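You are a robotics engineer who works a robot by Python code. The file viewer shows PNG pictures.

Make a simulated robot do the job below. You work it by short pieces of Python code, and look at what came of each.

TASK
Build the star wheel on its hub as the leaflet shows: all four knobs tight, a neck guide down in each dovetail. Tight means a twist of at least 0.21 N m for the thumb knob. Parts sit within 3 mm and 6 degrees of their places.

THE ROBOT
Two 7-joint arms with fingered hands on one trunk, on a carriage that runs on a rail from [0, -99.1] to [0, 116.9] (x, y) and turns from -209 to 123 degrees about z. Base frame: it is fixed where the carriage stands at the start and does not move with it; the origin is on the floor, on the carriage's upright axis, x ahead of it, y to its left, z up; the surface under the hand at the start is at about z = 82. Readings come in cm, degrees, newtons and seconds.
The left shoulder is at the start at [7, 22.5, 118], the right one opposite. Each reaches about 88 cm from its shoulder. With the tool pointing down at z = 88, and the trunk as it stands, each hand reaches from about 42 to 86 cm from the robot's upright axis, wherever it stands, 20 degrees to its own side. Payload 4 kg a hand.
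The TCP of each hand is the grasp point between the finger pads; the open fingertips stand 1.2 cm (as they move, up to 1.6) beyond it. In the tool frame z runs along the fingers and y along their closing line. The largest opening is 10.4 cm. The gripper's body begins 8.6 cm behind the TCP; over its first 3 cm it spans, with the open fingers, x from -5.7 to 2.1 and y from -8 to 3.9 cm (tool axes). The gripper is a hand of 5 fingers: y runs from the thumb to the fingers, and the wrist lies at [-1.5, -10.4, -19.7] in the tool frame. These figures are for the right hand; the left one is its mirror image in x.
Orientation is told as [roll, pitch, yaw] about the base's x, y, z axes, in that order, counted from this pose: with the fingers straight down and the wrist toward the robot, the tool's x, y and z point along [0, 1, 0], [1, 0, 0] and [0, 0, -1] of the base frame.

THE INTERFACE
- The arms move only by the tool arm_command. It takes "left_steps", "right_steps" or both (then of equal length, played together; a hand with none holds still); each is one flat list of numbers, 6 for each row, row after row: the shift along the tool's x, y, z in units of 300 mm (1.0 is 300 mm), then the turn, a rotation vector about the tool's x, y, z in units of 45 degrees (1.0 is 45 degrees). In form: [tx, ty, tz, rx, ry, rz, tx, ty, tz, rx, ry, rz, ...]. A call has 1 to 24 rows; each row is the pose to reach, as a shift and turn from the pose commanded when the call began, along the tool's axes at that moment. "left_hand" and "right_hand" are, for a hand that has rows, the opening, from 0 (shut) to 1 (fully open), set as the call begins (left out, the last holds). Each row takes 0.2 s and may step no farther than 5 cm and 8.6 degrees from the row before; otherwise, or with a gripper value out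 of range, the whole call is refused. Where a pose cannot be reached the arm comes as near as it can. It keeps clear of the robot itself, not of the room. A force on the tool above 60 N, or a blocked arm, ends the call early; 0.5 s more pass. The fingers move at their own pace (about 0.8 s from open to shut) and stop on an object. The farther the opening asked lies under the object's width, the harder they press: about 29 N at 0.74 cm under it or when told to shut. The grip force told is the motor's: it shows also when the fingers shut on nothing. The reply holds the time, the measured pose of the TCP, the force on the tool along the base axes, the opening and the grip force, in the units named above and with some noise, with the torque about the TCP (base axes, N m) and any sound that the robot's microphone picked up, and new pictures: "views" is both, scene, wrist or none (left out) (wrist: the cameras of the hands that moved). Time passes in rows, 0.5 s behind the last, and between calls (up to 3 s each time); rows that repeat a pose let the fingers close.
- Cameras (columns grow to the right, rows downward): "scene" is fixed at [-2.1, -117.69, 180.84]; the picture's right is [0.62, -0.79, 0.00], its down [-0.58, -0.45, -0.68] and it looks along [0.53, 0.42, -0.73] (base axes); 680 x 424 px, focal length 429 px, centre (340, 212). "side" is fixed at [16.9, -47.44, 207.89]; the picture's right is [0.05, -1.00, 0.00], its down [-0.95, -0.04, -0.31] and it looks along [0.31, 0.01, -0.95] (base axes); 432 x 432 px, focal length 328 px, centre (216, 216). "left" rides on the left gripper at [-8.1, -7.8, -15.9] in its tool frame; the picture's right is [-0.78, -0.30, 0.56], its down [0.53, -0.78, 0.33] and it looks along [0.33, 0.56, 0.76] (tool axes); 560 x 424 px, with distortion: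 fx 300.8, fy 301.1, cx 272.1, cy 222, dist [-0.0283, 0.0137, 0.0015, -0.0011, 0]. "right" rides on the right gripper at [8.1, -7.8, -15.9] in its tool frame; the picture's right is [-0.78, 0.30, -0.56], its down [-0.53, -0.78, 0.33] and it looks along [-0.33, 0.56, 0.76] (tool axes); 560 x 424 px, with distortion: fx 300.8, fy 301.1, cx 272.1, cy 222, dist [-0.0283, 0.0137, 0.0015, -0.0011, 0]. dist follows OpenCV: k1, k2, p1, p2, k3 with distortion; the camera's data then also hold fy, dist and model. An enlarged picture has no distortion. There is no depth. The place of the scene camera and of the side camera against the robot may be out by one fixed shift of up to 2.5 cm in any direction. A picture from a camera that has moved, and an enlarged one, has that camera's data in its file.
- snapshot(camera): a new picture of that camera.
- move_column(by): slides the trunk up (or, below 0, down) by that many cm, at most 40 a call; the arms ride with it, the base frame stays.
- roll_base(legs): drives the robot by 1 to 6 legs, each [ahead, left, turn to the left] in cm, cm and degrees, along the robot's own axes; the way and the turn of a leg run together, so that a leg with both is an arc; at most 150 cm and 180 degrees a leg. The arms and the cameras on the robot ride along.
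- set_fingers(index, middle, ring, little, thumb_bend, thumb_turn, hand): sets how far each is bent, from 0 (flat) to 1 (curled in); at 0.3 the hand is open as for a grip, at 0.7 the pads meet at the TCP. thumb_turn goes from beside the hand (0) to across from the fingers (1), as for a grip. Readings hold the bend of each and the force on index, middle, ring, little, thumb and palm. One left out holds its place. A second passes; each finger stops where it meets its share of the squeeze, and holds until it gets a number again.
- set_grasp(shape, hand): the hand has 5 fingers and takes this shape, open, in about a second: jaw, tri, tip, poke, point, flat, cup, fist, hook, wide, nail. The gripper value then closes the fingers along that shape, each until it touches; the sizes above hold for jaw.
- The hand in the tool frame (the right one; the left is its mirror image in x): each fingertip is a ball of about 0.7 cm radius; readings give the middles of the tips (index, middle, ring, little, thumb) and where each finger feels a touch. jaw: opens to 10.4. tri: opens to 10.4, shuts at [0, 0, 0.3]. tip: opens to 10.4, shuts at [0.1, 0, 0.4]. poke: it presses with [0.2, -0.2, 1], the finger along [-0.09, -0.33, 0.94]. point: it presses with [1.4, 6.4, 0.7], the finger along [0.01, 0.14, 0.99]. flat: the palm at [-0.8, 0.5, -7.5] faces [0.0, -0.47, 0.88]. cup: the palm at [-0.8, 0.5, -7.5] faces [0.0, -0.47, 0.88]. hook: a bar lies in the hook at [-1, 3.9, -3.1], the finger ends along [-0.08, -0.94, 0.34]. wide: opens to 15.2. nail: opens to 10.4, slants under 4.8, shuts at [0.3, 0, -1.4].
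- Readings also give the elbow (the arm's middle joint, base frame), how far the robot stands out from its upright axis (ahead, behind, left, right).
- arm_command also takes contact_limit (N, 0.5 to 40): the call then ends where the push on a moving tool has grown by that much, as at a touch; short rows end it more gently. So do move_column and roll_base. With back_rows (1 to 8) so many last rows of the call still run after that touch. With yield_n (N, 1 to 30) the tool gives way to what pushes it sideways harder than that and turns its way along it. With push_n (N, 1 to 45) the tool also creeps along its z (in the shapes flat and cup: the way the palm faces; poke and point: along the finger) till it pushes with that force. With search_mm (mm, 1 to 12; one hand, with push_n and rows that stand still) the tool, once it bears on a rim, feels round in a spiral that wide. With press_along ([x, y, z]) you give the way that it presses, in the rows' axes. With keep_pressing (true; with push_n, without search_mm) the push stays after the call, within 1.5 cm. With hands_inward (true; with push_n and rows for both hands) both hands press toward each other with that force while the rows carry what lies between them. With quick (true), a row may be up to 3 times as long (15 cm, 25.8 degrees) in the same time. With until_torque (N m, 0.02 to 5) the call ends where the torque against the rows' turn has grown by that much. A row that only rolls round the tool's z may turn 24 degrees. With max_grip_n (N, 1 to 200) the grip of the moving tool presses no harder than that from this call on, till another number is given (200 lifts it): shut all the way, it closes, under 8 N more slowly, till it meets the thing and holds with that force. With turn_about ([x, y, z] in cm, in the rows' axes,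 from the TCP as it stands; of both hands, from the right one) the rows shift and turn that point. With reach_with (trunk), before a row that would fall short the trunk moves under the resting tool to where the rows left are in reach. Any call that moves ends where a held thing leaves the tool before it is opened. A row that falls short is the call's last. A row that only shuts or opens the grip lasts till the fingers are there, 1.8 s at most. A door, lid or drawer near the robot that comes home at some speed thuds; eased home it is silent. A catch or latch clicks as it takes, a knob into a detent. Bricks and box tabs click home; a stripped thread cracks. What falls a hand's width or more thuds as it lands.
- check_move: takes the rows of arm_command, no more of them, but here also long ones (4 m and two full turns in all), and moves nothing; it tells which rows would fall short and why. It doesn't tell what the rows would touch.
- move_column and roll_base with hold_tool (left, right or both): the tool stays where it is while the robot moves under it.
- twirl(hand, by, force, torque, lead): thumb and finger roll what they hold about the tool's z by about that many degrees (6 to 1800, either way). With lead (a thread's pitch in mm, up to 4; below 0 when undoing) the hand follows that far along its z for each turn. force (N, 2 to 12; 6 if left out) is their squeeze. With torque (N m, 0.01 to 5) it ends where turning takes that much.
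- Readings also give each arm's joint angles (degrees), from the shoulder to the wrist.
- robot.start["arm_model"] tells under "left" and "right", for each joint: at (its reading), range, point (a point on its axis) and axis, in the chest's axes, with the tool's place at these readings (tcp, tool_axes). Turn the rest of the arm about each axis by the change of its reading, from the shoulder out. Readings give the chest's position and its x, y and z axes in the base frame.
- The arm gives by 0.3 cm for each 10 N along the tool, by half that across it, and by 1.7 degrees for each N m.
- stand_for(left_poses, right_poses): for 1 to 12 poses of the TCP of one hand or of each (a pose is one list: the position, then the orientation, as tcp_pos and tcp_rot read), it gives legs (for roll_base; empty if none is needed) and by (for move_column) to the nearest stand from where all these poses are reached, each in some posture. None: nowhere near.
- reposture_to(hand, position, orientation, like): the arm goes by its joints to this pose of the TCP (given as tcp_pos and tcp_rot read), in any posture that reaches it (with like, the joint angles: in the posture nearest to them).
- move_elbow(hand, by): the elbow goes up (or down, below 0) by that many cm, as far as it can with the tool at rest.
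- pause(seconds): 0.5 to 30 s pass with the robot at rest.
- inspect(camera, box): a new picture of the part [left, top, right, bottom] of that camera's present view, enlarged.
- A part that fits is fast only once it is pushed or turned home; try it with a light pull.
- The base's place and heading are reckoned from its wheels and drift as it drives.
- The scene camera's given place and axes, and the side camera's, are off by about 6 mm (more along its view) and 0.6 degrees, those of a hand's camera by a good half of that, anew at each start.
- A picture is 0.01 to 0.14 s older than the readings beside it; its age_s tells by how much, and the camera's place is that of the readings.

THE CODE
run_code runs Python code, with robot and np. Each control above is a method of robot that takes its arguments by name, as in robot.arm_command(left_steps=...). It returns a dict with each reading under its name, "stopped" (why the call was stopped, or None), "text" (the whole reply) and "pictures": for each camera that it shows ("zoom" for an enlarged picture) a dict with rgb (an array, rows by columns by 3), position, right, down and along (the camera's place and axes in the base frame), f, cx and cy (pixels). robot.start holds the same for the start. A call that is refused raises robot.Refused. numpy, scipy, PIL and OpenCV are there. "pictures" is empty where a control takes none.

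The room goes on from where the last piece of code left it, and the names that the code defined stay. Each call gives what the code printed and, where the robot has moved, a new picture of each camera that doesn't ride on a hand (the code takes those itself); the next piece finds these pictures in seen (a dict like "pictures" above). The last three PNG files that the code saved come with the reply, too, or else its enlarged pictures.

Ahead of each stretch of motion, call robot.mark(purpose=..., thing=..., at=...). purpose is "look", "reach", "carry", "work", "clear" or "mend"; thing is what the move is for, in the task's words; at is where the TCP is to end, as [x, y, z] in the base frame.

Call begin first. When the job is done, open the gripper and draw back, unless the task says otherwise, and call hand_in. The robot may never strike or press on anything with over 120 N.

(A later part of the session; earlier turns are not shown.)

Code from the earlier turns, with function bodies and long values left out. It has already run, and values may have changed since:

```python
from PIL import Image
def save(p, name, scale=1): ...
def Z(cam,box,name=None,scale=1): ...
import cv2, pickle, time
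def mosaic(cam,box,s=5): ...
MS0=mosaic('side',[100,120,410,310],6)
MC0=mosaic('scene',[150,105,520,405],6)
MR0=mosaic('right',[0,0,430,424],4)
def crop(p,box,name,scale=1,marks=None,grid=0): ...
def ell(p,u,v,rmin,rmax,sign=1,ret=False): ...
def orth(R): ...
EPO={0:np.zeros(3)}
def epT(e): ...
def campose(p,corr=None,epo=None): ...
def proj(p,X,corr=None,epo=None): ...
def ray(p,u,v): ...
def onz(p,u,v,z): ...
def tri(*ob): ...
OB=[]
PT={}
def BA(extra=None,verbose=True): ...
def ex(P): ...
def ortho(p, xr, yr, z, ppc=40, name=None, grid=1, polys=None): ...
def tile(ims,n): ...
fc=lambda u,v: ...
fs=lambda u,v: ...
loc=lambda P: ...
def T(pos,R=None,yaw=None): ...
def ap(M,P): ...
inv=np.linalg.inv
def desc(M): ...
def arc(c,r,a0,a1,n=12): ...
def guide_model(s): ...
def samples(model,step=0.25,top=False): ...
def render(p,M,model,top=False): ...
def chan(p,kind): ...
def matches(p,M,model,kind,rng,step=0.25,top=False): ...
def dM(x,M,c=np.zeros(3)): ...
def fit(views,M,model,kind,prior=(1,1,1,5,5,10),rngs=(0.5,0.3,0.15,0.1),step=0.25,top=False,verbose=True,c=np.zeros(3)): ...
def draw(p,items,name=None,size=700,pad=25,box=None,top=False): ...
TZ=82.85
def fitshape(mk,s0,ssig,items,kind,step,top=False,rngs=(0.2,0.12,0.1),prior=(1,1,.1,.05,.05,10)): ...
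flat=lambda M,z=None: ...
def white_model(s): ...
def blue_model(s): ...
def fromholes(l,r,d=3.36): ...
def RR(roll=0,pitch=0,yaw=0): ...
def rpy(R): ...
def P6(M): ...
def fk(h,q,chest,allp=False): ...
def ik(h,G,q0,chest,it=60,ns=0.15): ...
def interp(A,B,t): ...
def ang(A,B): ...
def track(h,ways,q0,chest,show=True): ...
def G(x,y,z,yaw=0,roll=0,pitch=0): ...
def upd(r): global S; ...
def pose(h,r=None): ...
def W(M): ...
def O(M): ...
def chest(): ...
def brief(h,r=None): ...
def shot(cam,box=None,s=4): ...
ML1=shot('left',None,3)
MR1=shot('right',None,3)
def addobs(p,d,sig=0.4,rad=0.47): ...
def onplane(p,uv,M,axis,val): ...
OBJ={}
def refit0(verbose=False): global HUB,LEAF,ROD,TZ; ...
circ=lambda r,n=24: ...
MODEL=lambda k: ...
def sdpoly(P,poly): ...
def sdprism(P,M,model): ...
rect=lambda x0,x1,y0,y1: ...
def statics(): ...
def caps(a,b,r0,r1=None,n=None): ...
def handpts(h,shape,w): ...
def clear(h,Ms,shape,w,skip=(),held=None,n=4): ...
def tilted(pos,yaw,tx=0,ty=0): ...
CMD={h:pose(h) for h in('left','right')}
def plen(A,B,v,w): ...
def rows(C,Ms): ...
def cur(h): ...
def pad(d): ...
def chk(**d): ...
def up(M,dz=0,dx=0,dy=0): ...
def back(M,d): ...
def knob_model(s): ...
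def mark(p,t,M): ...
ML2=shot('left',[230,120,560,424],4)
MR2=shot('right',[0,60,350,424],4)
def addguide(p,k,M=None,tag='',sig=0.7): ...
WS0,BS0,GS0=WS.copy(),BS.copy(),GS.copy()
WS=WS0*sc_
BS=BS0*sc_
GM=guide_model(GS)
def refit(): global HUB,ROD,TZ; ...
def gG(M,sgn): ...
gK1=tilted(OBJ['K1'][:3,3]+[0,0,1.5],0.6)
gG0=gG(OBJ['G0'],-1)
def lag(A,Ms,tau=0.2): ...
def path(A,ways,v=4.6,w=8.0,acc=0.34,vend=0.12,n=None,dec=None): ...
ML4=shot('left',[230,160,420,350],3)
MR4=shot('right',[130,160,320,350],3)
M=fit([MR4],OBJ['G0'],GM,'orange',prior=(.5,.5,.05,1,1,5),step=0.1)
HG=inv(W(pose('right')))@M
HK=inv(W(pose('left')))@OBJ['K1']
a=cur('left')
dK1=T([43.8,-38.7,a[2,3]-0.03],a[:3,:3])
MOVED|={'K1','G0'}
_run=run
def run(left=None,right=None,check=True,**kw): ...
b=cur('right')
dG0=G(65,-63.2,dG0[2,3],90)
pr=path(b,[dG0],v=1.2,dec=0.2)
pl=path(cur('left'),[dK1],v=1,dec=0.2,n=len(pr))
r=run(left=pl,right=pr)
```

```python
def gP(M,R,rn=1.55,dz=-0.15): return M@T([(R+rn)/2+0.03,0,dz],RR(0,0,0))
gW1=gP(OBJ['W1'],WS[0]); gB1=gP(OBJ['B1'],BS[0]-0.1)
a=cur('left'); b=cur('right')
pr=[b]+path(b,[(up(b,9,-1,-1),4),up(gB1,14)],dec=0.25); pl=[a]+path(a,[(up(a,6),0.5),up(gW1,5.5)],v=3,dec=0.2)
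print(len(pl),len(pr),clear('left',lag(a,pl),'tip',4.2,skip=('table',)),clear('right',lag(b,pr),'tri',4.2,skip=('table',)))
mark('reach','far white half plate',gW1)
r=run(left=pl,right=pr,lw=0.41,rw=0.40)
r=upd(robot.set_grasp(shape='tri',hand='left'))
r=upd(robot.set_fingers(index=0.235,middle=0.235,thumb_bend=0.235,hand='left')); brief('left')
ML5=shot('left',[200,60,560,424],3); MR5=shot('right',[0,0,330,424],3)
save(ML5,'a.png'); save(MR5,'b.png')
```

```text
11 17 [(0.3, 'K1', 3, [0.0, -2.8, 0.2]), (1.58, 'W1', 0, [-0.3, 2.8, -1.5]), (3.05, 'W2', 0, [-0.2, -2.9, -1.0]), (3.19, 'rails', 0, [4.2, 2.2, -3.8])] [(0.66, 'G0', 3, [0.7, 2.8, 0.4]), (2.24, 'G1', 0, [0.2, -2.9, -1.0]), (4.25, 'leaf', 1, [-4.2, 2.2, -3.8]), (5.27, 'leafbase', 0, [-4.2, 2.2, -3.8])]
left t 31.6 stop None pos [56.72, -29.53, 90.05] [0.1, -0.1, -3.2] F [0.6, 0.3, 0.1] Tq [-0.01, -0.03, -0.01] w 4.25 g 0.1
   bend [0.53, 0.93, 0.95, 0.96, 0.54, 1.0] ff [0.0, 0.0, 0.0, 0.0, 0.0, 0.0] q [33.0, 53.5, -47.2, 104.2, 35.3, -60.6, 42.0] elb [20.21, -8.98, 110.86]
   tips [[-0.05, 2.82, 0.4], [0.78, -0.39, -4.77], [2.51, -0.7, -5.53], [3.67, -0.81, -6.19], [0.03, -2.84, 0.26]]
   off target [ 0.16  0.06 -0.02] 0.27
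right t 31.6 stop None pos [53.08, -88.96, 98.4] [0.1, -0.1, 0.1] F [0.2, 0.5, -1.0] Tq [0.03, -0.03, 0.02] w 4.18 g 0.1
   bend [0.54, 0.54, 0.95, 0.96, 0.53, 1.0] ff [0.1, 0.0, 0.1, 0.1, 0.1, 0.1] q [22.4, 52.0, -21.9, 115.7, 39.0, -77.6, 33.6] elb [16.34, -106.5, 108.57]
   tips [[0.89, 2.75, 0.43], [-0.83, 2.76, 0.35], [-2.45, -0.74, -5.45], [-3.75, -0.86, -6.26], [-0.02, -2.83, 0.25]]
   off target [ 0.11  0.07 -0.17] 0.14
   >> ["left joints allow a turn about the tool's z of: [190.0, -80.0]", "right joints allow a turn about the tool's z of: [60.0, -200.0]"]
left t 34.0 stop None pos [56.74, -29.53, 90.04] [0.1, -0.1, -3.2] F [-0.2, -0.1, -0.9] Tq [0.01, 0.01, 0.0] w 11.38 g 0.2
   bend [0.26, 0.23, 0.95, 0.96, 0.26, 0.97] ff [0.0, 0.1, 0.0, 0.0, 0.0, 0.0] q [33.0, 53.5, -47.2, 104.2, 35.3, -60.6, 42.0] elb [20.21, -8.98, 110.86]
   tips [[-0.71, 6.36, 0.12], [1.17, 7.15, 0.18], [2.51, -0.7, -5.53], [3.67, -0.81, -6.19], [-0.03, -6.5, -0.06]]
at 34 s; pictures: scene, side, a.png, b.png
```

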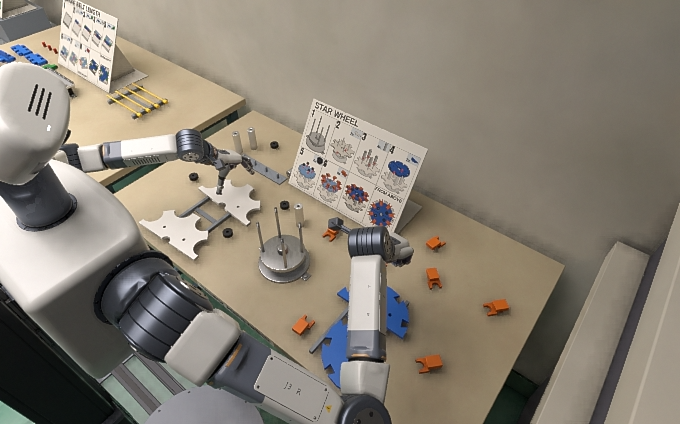

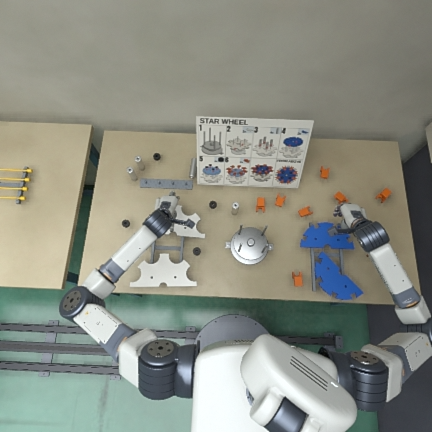

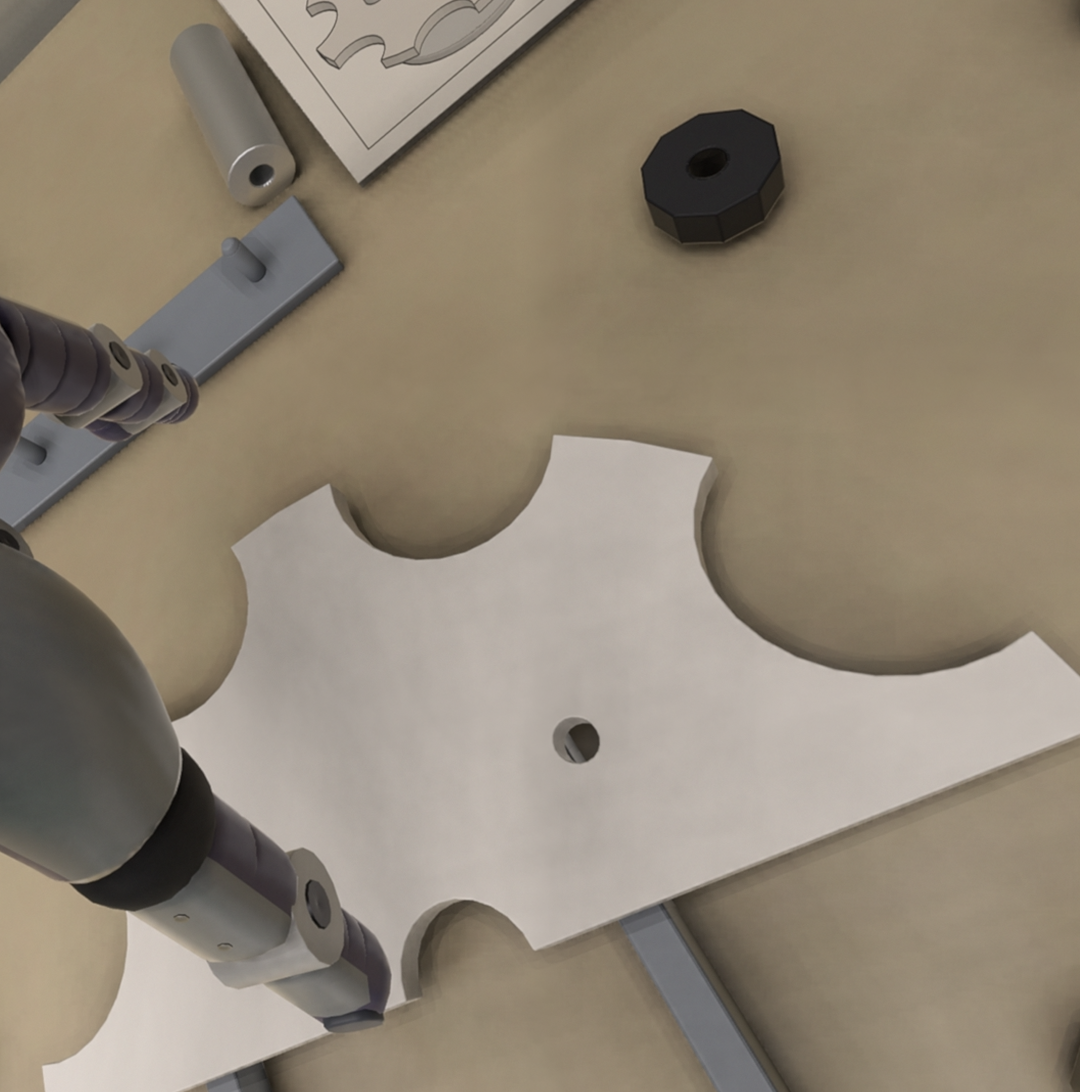

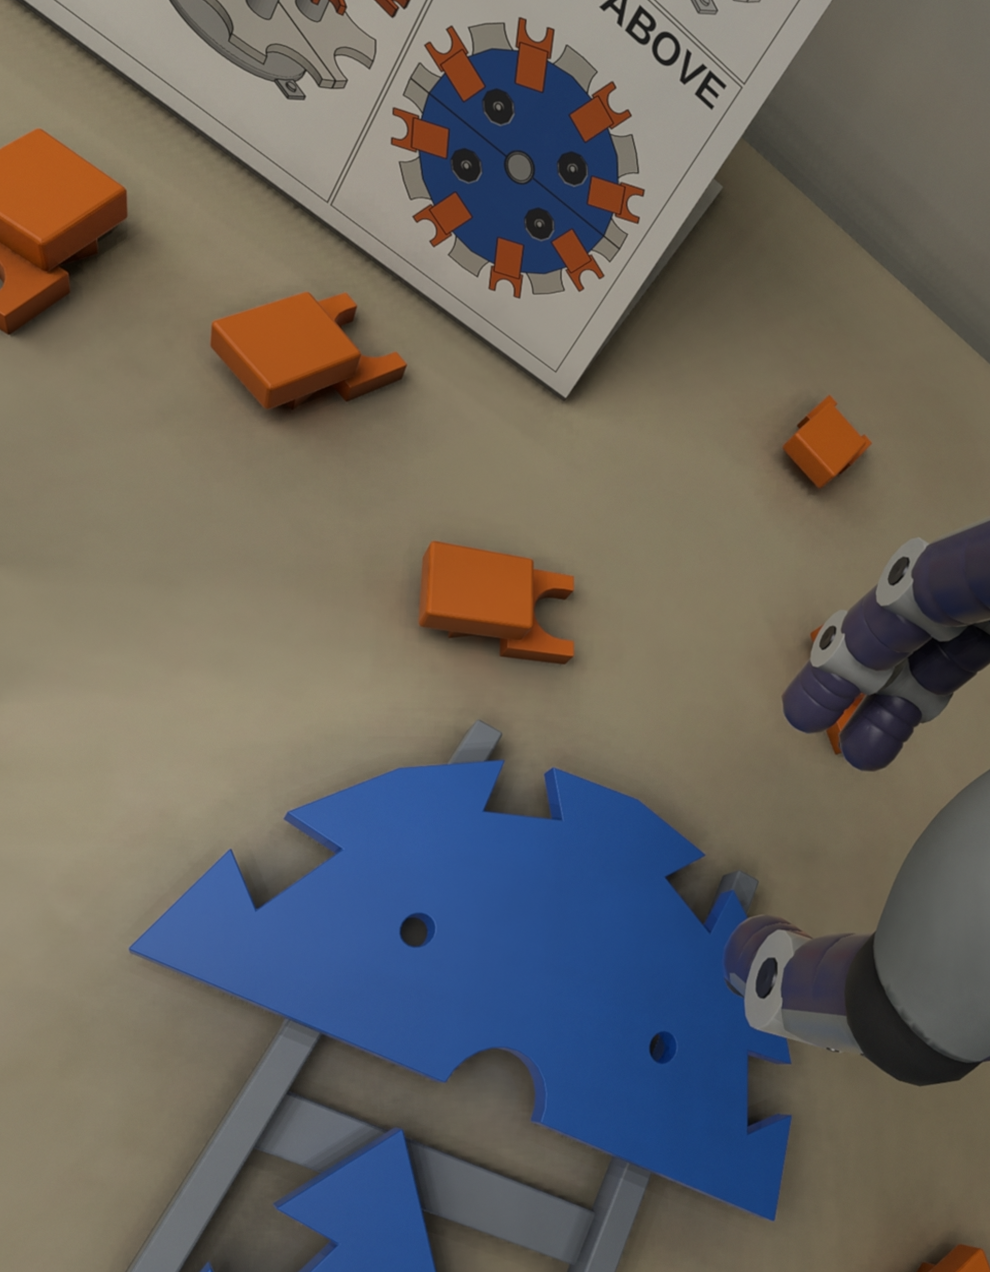

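```python
WPTS=np.array([[0.05,12.4,0],[0.05,-12.4,0],[12.4,0,0]])
def addplate(p,k,pts,sig=None,tag=''):
    wh=k[0]=='W'
    M=fit([p],OBJ[k],MODEL(k),'white' if wh else 'blue',prior=(1,1,.05,.1,.1,3),step=0.2,top=wh,rngs=(0.5,0.3,0.15,0.1))
    for j,q in enumerate(pts): OB.append((p,k+tag+'_%d'%j,proj(p,ap(M,q))))
    return M
ML5['sig']=MR5['sig']=0.6
WP=np.array([[0.05,-10,0],[10,-4,0],[3,2,0]])
for p in(ML5,MS0,MC0,MR0): addplate(p,'W1',WP)
addobs(MR5,{'B1l':(417,930),'B1r':(663,1047)},0.6)
for p,k in((MR5,'G1'),(MS0,'G1'),(MC0,'G1'),(MR5,'G2'),(MS0,'G2'),(MC0,'G2'),(MR1,'G2'),(MR1,'G1'),(ML1,'G1')): addguide(p,k)
for p,uv in((MS0,(551,343.5)),(MR0,(716,414)),(ML5,(261,175.5))):
    e=ell(p,*uv,2,14); print(np.array(e)-uv); OB.append((p,'S4e',np.array(e)))
BA(ex); refit()
r=upd(robot.set_fingers(index=0.19,middle=0.23,thumb_bend=0.2,hand='left')); brief('left')
```

```text
[ 49.53 -29.04  84.59  -0.03   0.02  -3.62] [('le', 269, 0.06)]
[ 49.52 -29.01  84.78   0.01  -0.02  -3.53] [('si', 398, 0.0)]
[ 49.55 -28.99  84.71  -0.04   0.01  -3.55] [('sc', 382, 0.01)]
[ 49.55 -28.99  84.73  -0.01   0.03  -3.53] [('ri', 352, 0.0)]
B1l off [ 1.9 -4.3] ax [1.3  1.19] 0.08 ok
B1r off [ 0.9 -4. ] ax [1.24 1.02] 0.09 ok
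[ 65.56 -70.83  82.42   0.43   0.25 -19.83] [('ri', 55, 0.1)]
[ 65.4  -70.89  82.4   -0.23   0.3  -19.87] [('si', 120, 0.18)]
[ 65.4  -70.88  82.4   -0.02   0.23 -19.73] [('sc', 64, 0.01)]
[ 61.47 -80.44  82.44   0.46  -0.17 -62.83] [('ri', 87, 0.02)]
[ 61.35 -80.47  82.42   0.19   0.35 -62.9 ] [('si', 103, 0.18)]
[ 61.31 -80.5   82.47  -0.03  -0.05 -62.64] [('sc', 104, 0.12)]
[ 61.34 -80.49  82.47   0.09  -0.34 -62.57] [('ri', 107, 0.18)]
[ 65.44 -70.85  82.38   0.05   0.33 -19.72] [('ri', 67, 0.18)]
[ 65.42 -70.87  82.41  -0.03  -0.12 -19.93] [('le', 138, 0.35)]
[-0.066  0.5  ]
[ 0.846 -0.258]
[ 0.18  -0.592]
cost 37.41929610882352 shift [-0.071  0.126  1.044]
scene [ 0.89   0.078 -0.263] [ 0.059 -0.728 -2.132]
side [0.162 0.145 0.154] [-0.49  -0.309 -0.526]
left [-0.137 -0.09   0.061] [-0.081  0.336  0.216]
right [ 0.089  0.046 -0.147] [-0.14   0.142 -0.082]
epoch 1 [0.098 0.234] -0.1298366420155598
B1l [ 50.366 -84.55   84.587] [0.11 0.08 0.18] [('si', 0.1), ('sc', 0.1), ('ri', 0.2), ('ri', 0.3)]
B1r [ 50.364 -93.331  84.586] [0.12 0.09 0.18] [('si', 0.1), ('sc', 0.1), ('ri', 0.0), ('ri', 0.1), ('ri', 0.1)]
B2l [ 38.928 -88.639  84.585] [0.11 0.08 0.18] [('si', 0.1), ('sc', 0.0), ('ri', 0.2), ('ri', 0.2)]
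B2r [ 32.568 -94.69   84.539] [0.12 0.09 0.18] [('si', 0.0), ('sc', 0.0)]
G0_0 [ 60.665 -65.49   84.597] [0.09 0.08 0.17] [('le', 0.3), ('le', 0.4), ('si', 0.6), ('sc', 0.2)]
G0_1 [ 60.419 -62.798  84.586] [0.09 0.08 0.17] [('le', 0.4), ('le', 0.5), ('si', 0.5), ('sc', 0.2)]
G0_2 [ 55.088 -64.649  83.211] [0.09 0.08 0.17] [('le', 0.4), ('le', 0.1), ('si', 0.8), ('sc', 0.0)]
G1_0 [ 64.322 -69.07   84.52 ] [0.1  0.09 0.18] [('ri', 0.4), ('si', 0.1), ('sc', 0.2), ('ri', 0.1), ('le', 0.2)]
G1_1 [ 63.412 -71.598  84.519] [0.1  0.09 0.18] [('ri', 0.2), ('si', 0.1), ('sc', 0.1), ('ri', 0.2), ('le', 0.2)]
G1_2 [ 68.98  -72.177  83.166] [0.11 0.09 0.18] [('ri', 0.1), ('si', 0.1), ('sc', 0.2), ('ri', 0.1), ('le', 0.2)]
G2_0 [ 61.818 -78.369  84.545] [0.11 0.09 0.18] [('ri', 0.3), ('si', 0.4), ('sc', 0.0), ('ri', 0.1)]
G2_1 [ 59.439 -79.599  84.524] [0.11 0.09 0.18] [('ri', 0.5), ('si', 0.3), ('sc', 0.1), ('ri', 0.1)]
G2_2 [ 63.134 -83.826  83.198] [0.12 0.09 0.18] [('ri', 0.3), ('si', 0.3), ('sc', 0.1), ('ri', 0.3)]
G3_0 [ 77.44  -88.249  84.566] [0.13 0.11 0.18] [('ri', 0.3), ('le', 0.1), ('si', 0.2), ('sc', 0.2)]
G3_1 [ 76.778 -90.865  84.558] [0.14 0.11 0.18] [('ri', 0.3), ('le', 0.2), ('si', 0.2), ('sc', 0.2)]
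G3_2 [ 82.427 -90.905  83.184] [0.14 0.12 0.18] [('ri', 0.1), ('le', 0.2), ('si', 0.1), ('sc', 0.0)]
G5_0 [  71.504 -116.643   84.579] [0.17 0.12 0.18] [('ri', 0.0), ('si', 0.2), ('sc', 0.1)]
G5_1 [  73.307 -114.639   84.589] [0.17 0.12 0.18] [('ri', 0.1), ('si', 0.2), ('sc', 0.1)]
G5_2 [  68.332 -111.971   83.222] [0.16 0.11 0.18] [('ri', 0.2), ('si', 0.1), ('sc', 0.1)]
G6_0 [  46.971 -110.553   84.588] [0.15 0.1  0.18] [('ri', 0.2), ('si', 0.1), ('sc', 0.0)]
G6_1 [  48.814 -108.584   84.599] [0.15 0.1  0.18] [('ri', 0.3), ('si', 0.1), ('sc', 0.1)]
G6_2 [  43.907 -105.824   83.204] [0.14 0.1  0.18] [('ri', 0.2), ('si', 0.1), ('sc', 0.2)]
G7_0 [ 36.145 -69.009  84.59 ] [0.08 0.07 0.18] [('ri', 0.3), ('si', 0.1), ('sc', 0.2)]
G7_1 [ 36.22  -71.697  84.576] [0.09 0.07 0.18] [('ri', 0.4), ('si', 0.2), ('sc', 0.2)]
G7_2 [ 41.688 -70.215  83.177] [0.09 0.07 0.18] [('ri', 0.5), ('si', 0.1), ('sc', 0.4)]
K1 [ 44.577 -44.98   84.093] [0.06 0.07 0.17] [('si', 0.3), ('sc', 0.3), ('ri', 0.2), ('ri', 0.4)]
K2 [ 54.279 -52.083  84.09 ] [0.07 0.08 0.17] [('sc', 0.1), ('ri', 0.1), ('le', 0.4), ('le', 0.4)]
K3 [ 83.972 -19.049  84.108] [0.1  0.12 0.17] [('si', 0.2), ('sc', 0.2), ('ri', 0.1), ('le', 0.2)]
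K4 [53.71  -9.704 84.094] [0.08 0.09 0.18] [('si', 0.1), ('le', 0.1)]
S1 [ 60.755 -52.817  90.687] [0.08 0.08 0.17] [('si', 0.4), ('sc', 0.1), ('ri', 0.2), ('le', 0.3), ('le', 0.6)]
S2 [ 73.945 -10.496  90.672] [0.09 0.11 0.17] [('si', 0.2), ('sc', 0.1), ('le', 0.1), ('le', 0.3)]
S3 [ 79.004 -13.111  90.679] [0.09 0.11 0.17] [('si', 0.1), ('sc', 0.2), ('le', 0.0)]
S4e [ 74.996 -34.571  83.549] [0.1  0.1  0.19] [('si', 0.0), ('ri', 0.3), ('le', 0.5)]
W1_0 [ 49.019 -38.981  84.583] [0.06 0.07 0.18] [('le', 0.1), ('si', 0.2), ('sc', 0.0), ('ri', 0.1)]
W1_1 [ 59.329 -33.595  84.585] [0.07 0.08 0.18] [('le', 0.1), ('si', 0.0), ('sc', 0.0), ('ri', 0.0)]
W1_2 [ 52.702 -27.17   84.575] [0.07 0.08 0.18] [('le', 0.1), ('si', 0.1), ('sc', 0.0), ('ri', 0.0)]
W1l [ 53.243 -24.802  84.571] [0.07 0.08 0.18] [('si', 0.0), ('sc', 0.1), ('ri', 0.0)]
W1r [ 52.703 -33.571  84.577] [0.07 0.08 0.18] [('si', 0.1), ('sc', 0.1), ('ri', 0.0)]
W2r [ 33.299 -31.167  84.568] [0.06 0.07 0.18] [('si', 0.1), ('sc', 0.1)]
leafTR [ 87.197 -78.932 108.738] [0.12 0.12 0.17] [('si', 0.3), ('sc', 0.3), ('le', 0.0)]
rodFL [ 50.392 -54.595  99.315] [0.07 0.07 0.17] [('sc', 0.1), ('si', 0.5), ('le', 0.1)]
rodFR [ 50.375 -63.376  99.283] [0.08 0.08 0.17] [('sc', 0.0), ('si', 0.0)]
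rodNL [ 43.601 -54.545  99.258] [0.07 0.07 0.17] [('sc', 0.3), ('ri', 0.2)]
rodNR [ 43.603 -63.355  99.347] [0.08 0.07 0.17] [('sc', 0.1), ('si', 0.1)]
left t 35.0 stop None pos [56.74, -29.53, 90.04] [0.1, -0.1, -3.2] F [-0.1, 0.0, -0.5] Tq [0.02, 0.0, -0.01] w 11.99 g 0.2
   bend [0.23, 0.23, 0.95, 0.96, 0.2, 0.97] ff [0.0, 0.0, 0.0, 0.1, 0.0, 0.1] q [33.0, 53.5, -47.2, 104.2, 35.3, -60.6, 42.0] elb [20.21, -8.98, 110.86]
   tips [[-0.7, 6.72, -0.13], [1.17, 7.15, 0.18], [2.51, -0.7, -5.53], [3.67, -0.81, -6.19], [0.07, -6.71, -0.19]]
at 35 s; pictures: scene, side
```

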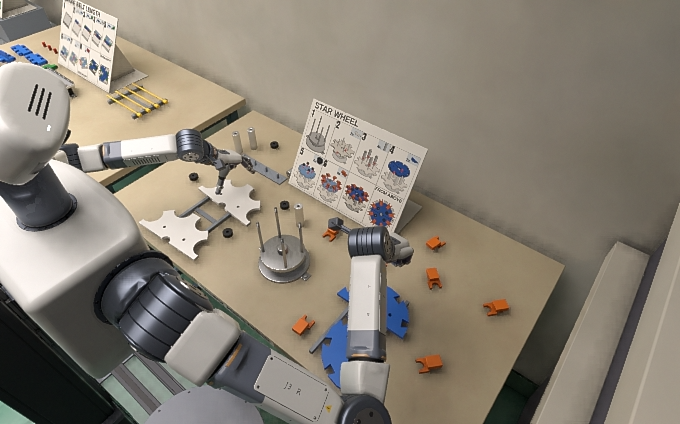

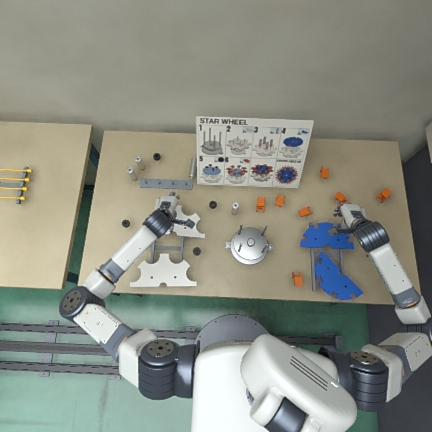

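```python
def tipview(p,idx=(0,1,4),half=2.0,size=260):
    h=p['cam']; Hm=T(epT(EPO[p['ep']])[1],epT(EPO[p['ep']])[0])@pose(h,p['S']); out=[]
    for i in idx:
        X=ap(Hm,p['S'][h+'_fingertips'][i]); u=proj(p,X); R_,t=campose(p); ppc=p['f']/((X-t)@R_[:,2]); box=[*(u-half*ppc),*(u+half*ppc)]; box=[int(b) for b in box]; k=size/(box[2]-box[0])
        a=crop(p,box,None,k).copy(); d=(X-t)/np.linalg.norm(X-t); e1=np.cross(d,[0,0,1]); e1/=np.linalg.norm(e1); e2=np.cross(d,e1)
        C=np.array([X+0.72*(np.cos(q)*e1+np.sin(q)*e2) for q in np.linspace(0,6.28,40)]); q=proj(p,C)
        a=np.clip(255*(a/255.)**0.7,0,255).astype(np.uint8)
        cv2.polylines(a,[(((q-box[:2])*k-0.5)*8).astype(np.int32)],True,(0,255,0),1,cv2.LINE_AA,3); out.append(a)
    return out
ims=tipview(MR5)+tipview(MR2)+tipview(MR1)+tipview(ML2,(0,4))+tipview(ML1,(0,))+tipview(ML5,(0,4))+tipview(ML1,(4,))
Image.fromarray(tile(ims,6)).save('a.png')
```

```text
at 35 s; pictures: a.png
```

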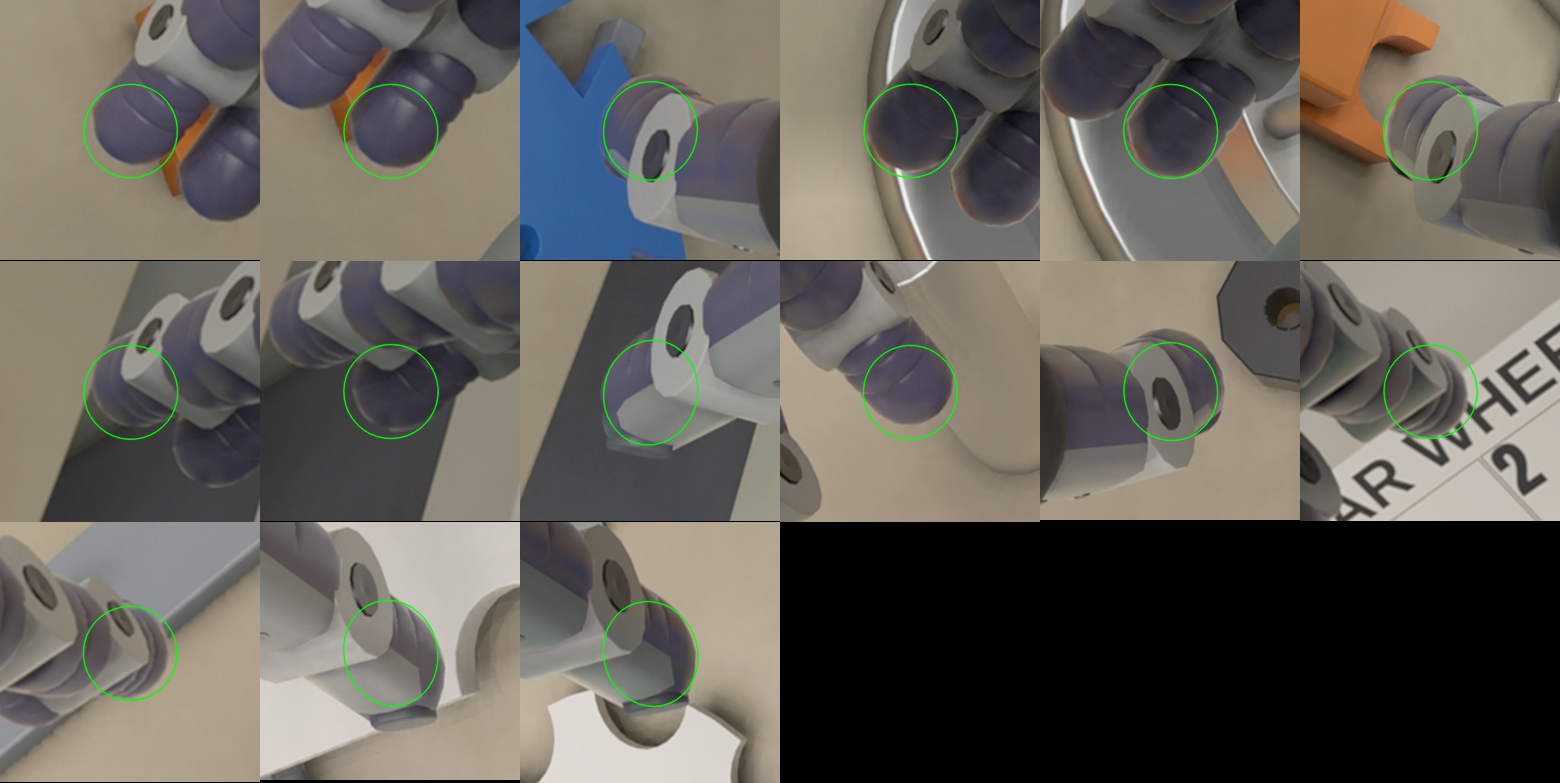

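```python
_ex=ex
def ex2(P): return _ex(P)+[(P['K1'][2]-84.2)/0.05]
BA(ex2,verbose=False); refit(); print(TZ,desc(OBJ['W1']),HUB)
sc_=np.linalg.norm(PT['W1l']-PT['W1r'])/8.704; WS=WS0*sc_;BS=BS0*sc_;GS=GS0*sc_; WM=white_model(WS);BM=blue_model(BS);GM=guide_model(GS); print(sc_,WS,BS)
gW1=OBJ['W1']@T([(WS[0]+WS[3])/2,-0.08,-0.25],RR(0,0,0))
pl=path(cur('left'),[(up(gW1,3),0.5),gW1],v=2,dec=0.2)
r=run(left=pl,max_grip_n=26)
if np.linalg.norm(r['left_contact_force'])<3:
    r=upd(robot.set_fingers(index=0.4,middle=0.4,thumb_bend=0.4,hand='left')); brief('left'); print([l for l in r['text'].split('\n') if 'touch' in l])
ML6=shot('left',[200,100,560,424],3); save(ML6,'a.png')
C=shot('scene',[170,140,283,230],6); save(C,'b.png',1.5)
```

```text
82.34176601526676 [ 49.6  -28.99  84.67   0.     0.    -3.54] [ 46.987 -58.972  99.395]
1.0091887306928071 [12.472  3.103 12.48   1.553  0.048  1.009] [10.402  8.593  1.277 10.35   0.833  1.528  0.069  0.989]
left t 36.6 stop None pos [56.39, -29.68, 84.44] [0.1, 0.0, -3.2] F [-0.7, 0.0, -0.5] Tq [-0.01, -0.02, 0.02] w 12.34 g 0.0
   bend [0.21, 0.23, 0.95, 0.96, 0.2, 0.97] ff [0.0, 0.0, 0.0, 0.0, 0.0, 0.0] q [28.9, 50.4, -48.6, 98.4, 30.3, -54.3, 42.4] elb [19.67, -9.81, 108.69]
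   tips [[-0.8, 7.14, -0.23], [1.17, 7.15, 0.18], [2.51, -0.7, -5.53], [3.67, -0.81, -6.19], [0.07, -6.71, -0.19]]
   off target [-0.19 -0.07  0.02] 0.23
   >> ["left joints allow a turn about the tool's z of: [180.0, -190.0]"]
left t 37.5 stop None pos [56.56, -29.66, 84.58] [0.2, -0.2, -3.2] F [0.3, 0.2, 2.3] Tq [-0.02, -0.02, -0.02] w 10.97 g 4.8
   bend [0.29, 0.33, 0.95, 0.96, 0.03, 0.97] ff [0.0, 4.2, 0.1, 0.0, 4.1, 0.0] q [29.0, 50.4, -48.5, 98.5, 30.3, -54.4, 42.4] elb [19.67, -9.81, 108.69]
   tips [[-0.73, 5.97, 0.21], [1.23, 5.47, 0.62], [2.51, -0.7, -5.53], [3.67, -0.81, -6.19], [-0.31, -6.36, -0.1]]
['left_touch: [-, [1.06, 4.94, 0.62], -, -, [-0.27, -5.88, 0.2]]']
at 38 s; pictures: scene, side, a.png, b.png
```

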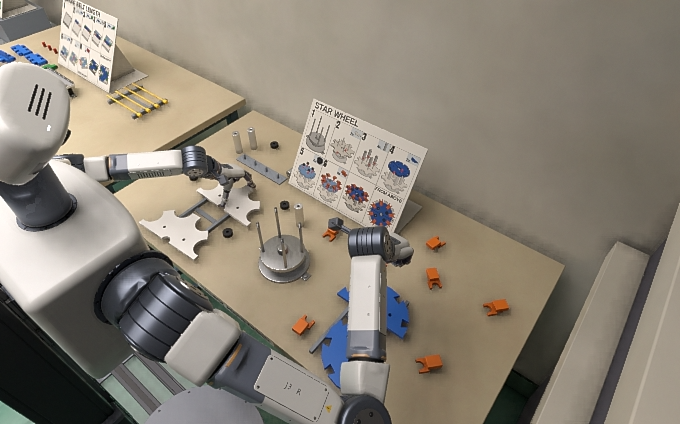

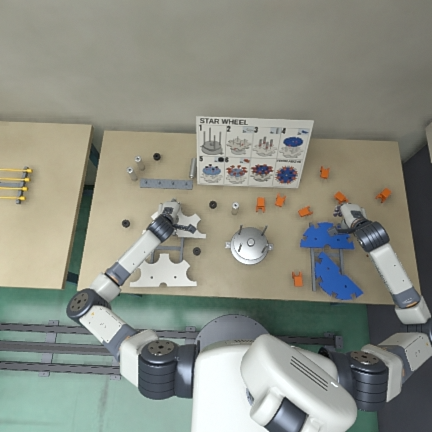

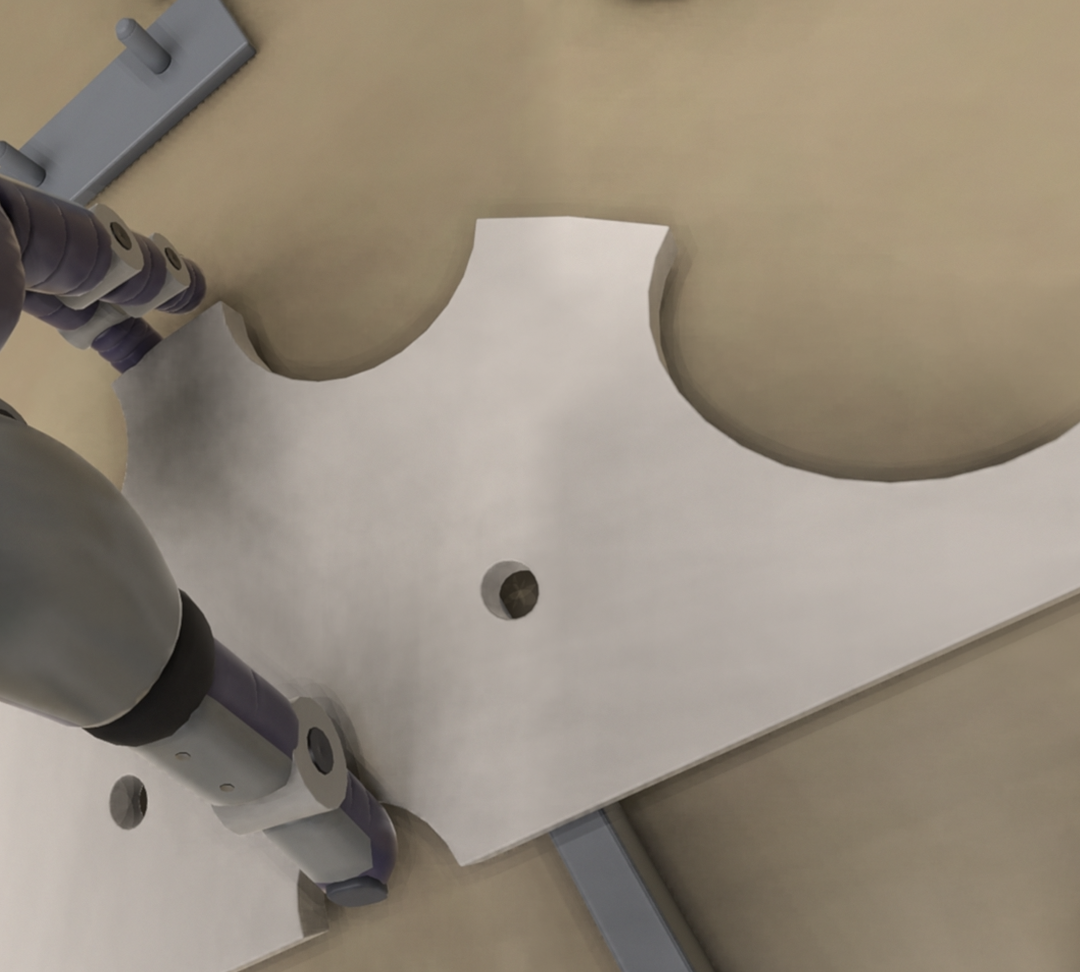

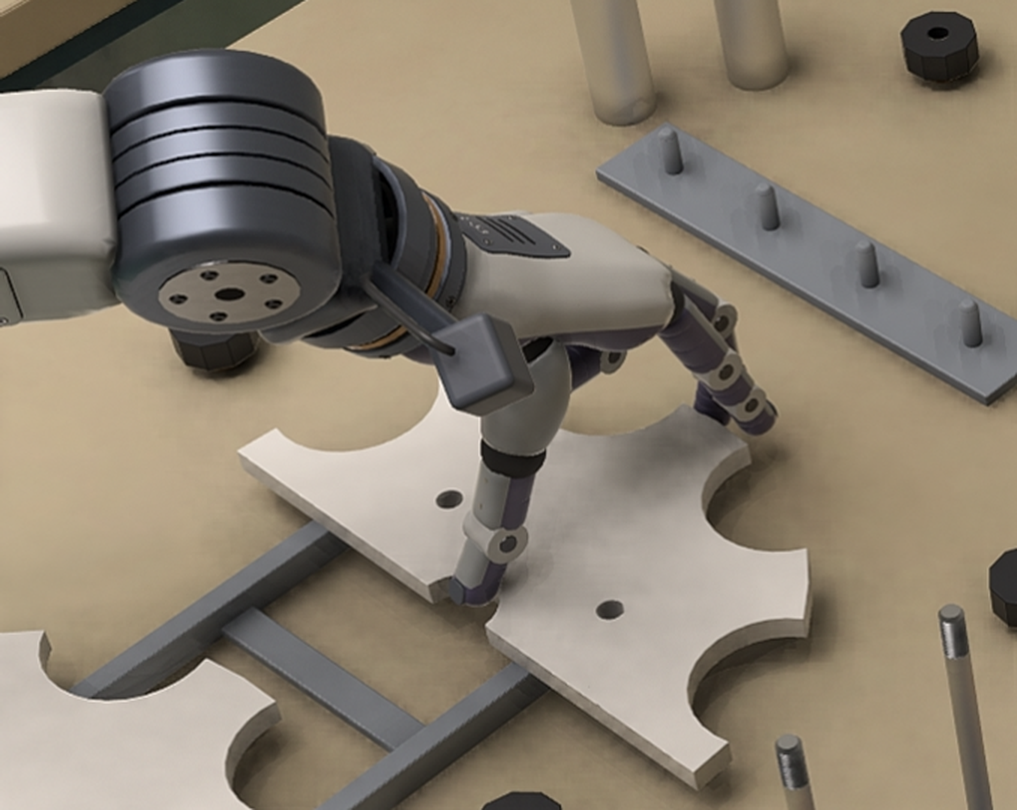

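```python
r=run(left=[cur('left')],lw=0,max_grip_n=18,check=False); print([l for l in r['text'].split('\n') if 'touch' in l])
ML6=shot('left',[200,100,560,424],3); save(ML6,'a.png')
C=shot('scene',[170,140,283,230],6); save(C,'b.png',1.5)
```

```text
left t 38.3 stop None pos [56.35, -29.66, 84.59] [-0.1, 0.0, -3.1] F [-0.2, -0.3, 2.3] Tq [0.01, 0.23, -0.01] w 10.11 g 17.9
   bend [0.32, 0.31, 0.96, 0.97, 0.3, 0.97] ff [7.4, 4.9, 0.0, 0.1, 13.5, 0.1] q [29.0, 50.4, -48.6, 98.5, 30.5, -54.6, 42.3] elb [19.76, -9.92, 108.63]
   tips [[-0.88, 5.67, 0.28], [0.85, 5.68, 0.39], [2.55, -0.72, -5.7], [3.6, -0.84, -6.28], [-0.11, -6.13, 0.16]]
   off target [-0.16 -0.02  0.16] 0.27
   >> ["left joints allow a turn about the tool's z of: [180.0, -190.0]"]
['left_touch: [[-0.88, 5.22, 0.22], [0.81, 5.18, 0.48], -, -, [-0.13, -5.61, 0.26]]']
at 38 s; pictures: scene, side, a.png, b.png
```

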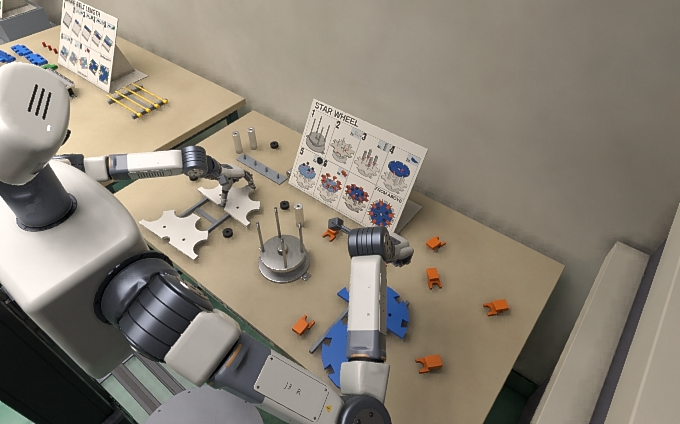

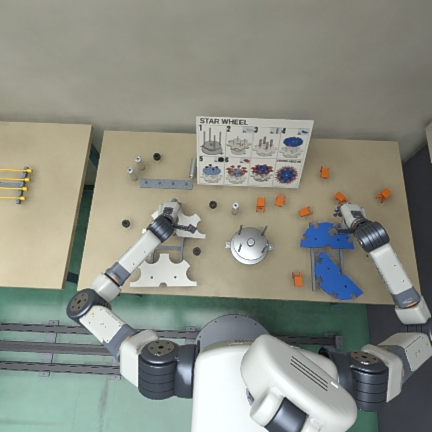

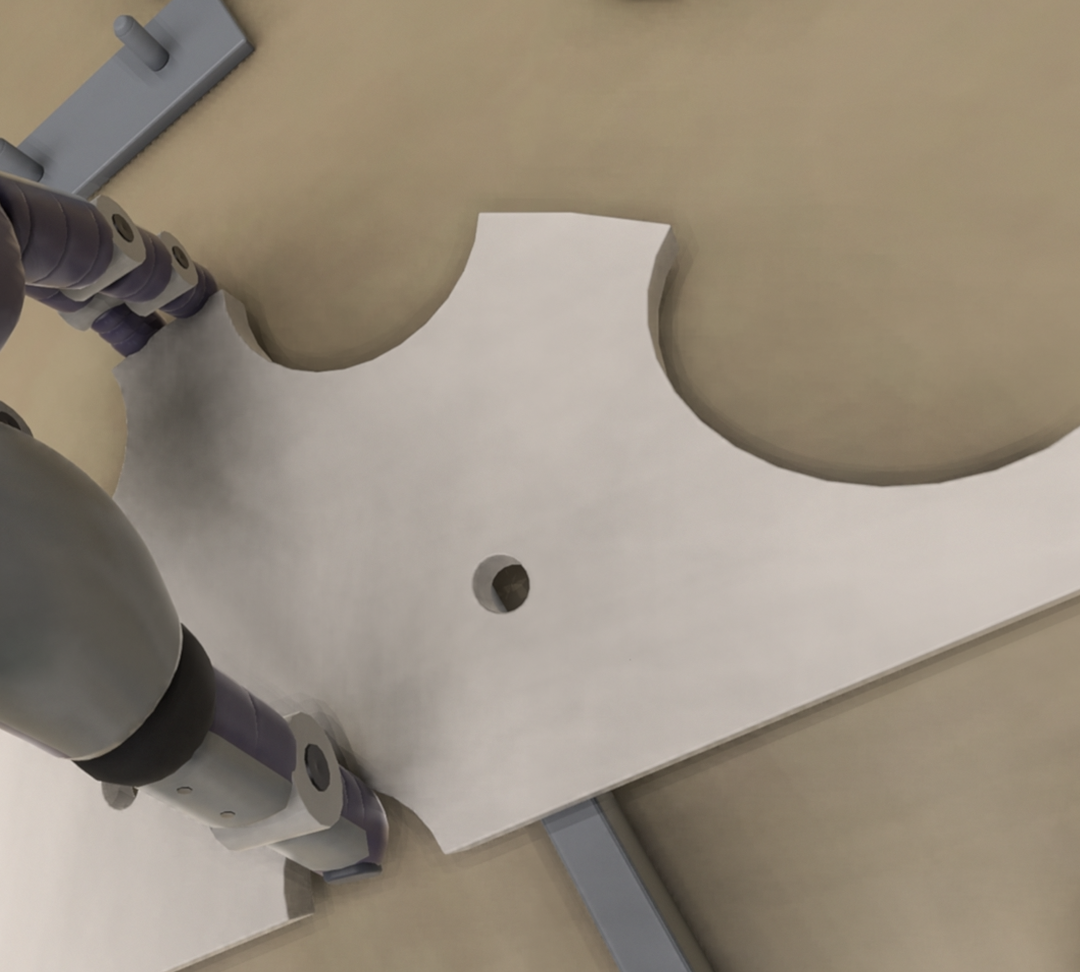

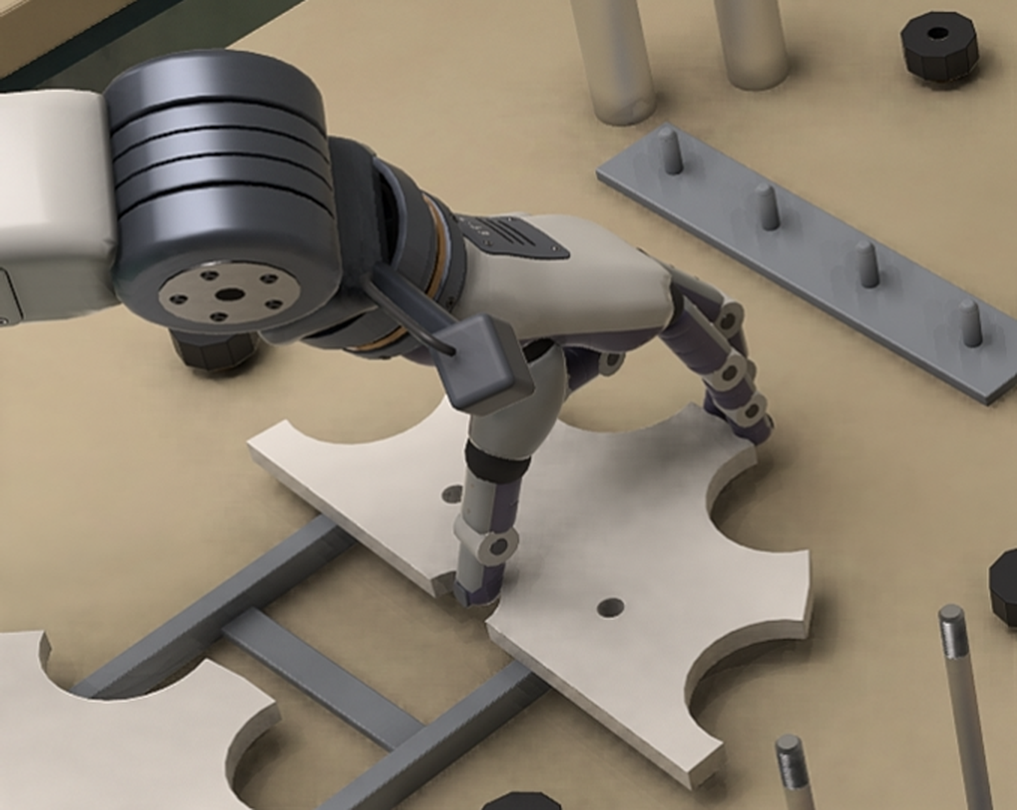

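```python
M=fit([ML6,C],OBJ['W1'],WM,'white',prior=(1,1,1,3,3,3),step=0.2,top=True,rngs=(0.6,0.3,0.15,0.1),c=np.array([5,0,0])); HP=inv(W(pose('left')))@M; MOVED.add('W1')
def hubpose(z,yaw=0):
    n=(ROD['FL']+ROD['NL']-ROD['FR']-ROD['NR'])[:2]; e=(ROD['FL']+ROD['FR']-ROD['NL']-ROD['NR'])[:2]
    y0=(np.degrees(np.arctan2(-n[0],n[1]))*np.dot(n,n)+np.degrees(np.arctan2(e[1],e[0]))*np.dot(e,e))/(np.dot(n,n)+np.dot(e,e))
    return T([HUB[0],HUB[1],z],yaw=y0+yaw)
print(desc(hubpose(0)),ROD)
a=cur('left'); hv=hubpose(HUB[2]+1+1.6)@inv(HP); print(P6(hv))
pl=path(a,[(up(a,19),7),hv],v=3.6,acc=0.2,dec=0.2)
print(len(pl),clear('left',lag(a,pl),'tri',10.5,held=('W1',HP),skip=('table','rails'),n=5))
mark('carry','far white half plate',hubpose(88.3)@inv(HP))
r=run(left=pl)
def views3(h,cbox=[235,175,348,290],sbox=[205,195,300,290],hbox=None,hs=3):
    hbox=hbox or ([200,100,560,424] if h=='left' else [0,100,350,424])
    return shot(h,hbox,hs),shot('scene',cbox,6),shot('side',sbox,6)
Hh,Cc,Ss=views3('left',[215,155,328,280],[205,185,300,280]); save(Hh,'a.png'); save(Cc,'b.png',1.4); save(Ss,'c.png',1.5)
```

```text
[ 49.31 -29.34  84.49   0.53  -2.28  -2.55] [('le', 129, 0.12), ('sc', 243, 0.15)]
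[ 46.99 -58.97   0.     0.     0.    -0.16] {'FL': array([ 50.387, -54.601,  99.408]), 'NL': array([ 43.597, -54.55 ,  99.352]), 'FR': array([ 50.367, -63.381,  99.377]), 'NR': array([ 43.596, -63.358,  99.441])}
[ 54.05 -58.89 101.81  -0.66   2.27  -0.86]
17 [(1.81, 'rodFR', 29, [-8.9, -3.6, 1.1]), (2.11, 'rodFL', 29, [0.0, -5.5, 1.0]), (3.42, 'rodNR', 37, [-4.5, -6.9, 1.2]), (3.47, 'rodNL', 37, [4.1, -7.0, 1.1]), (4.0, 'K1', 0, [-9.9, -6.9, 0.2])]
left t 39.5 stop stopped in row 4 (left hand): the held thing left the tool; the commanded pose is now the measured one pos [56.52, -29.62, 87.55] [0.0, -0.2, -3.0] F [-0.2, -0.6, -0.4] Tq [0.0, 0.03, 0.0] w 3.73 g 0.1
   bend [0.45, 0.49, 0.95, 0.96, 0.67, 1.0] ff [0.0, 0.1, 0.0, 0.1, 0.1, 0.0] q [31.2, 52.4, -48.4, 101.7, 32.8, -57.4, 42.6] elb [20.04, -9.38, 109.66]
   tips [[-0.92, 3.86, 0.4], [0.94, 3.37, 0.34], [2.5, -0.69, -5.46], [3.63, -0.76, -6.13], [-0.04, -1.31, 0.34]]
   off target [  2.43  29.39 -14.26] 3.42
   >> ["left joints allow a turn about the tool's z of: [190.0, -90.0]", 'stopped in row 4 (left hand): the held thing left the tool; the commanded pose is now the measured one']
at 41 s; pictures: scene, side, a.png, b.png, c.png
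```

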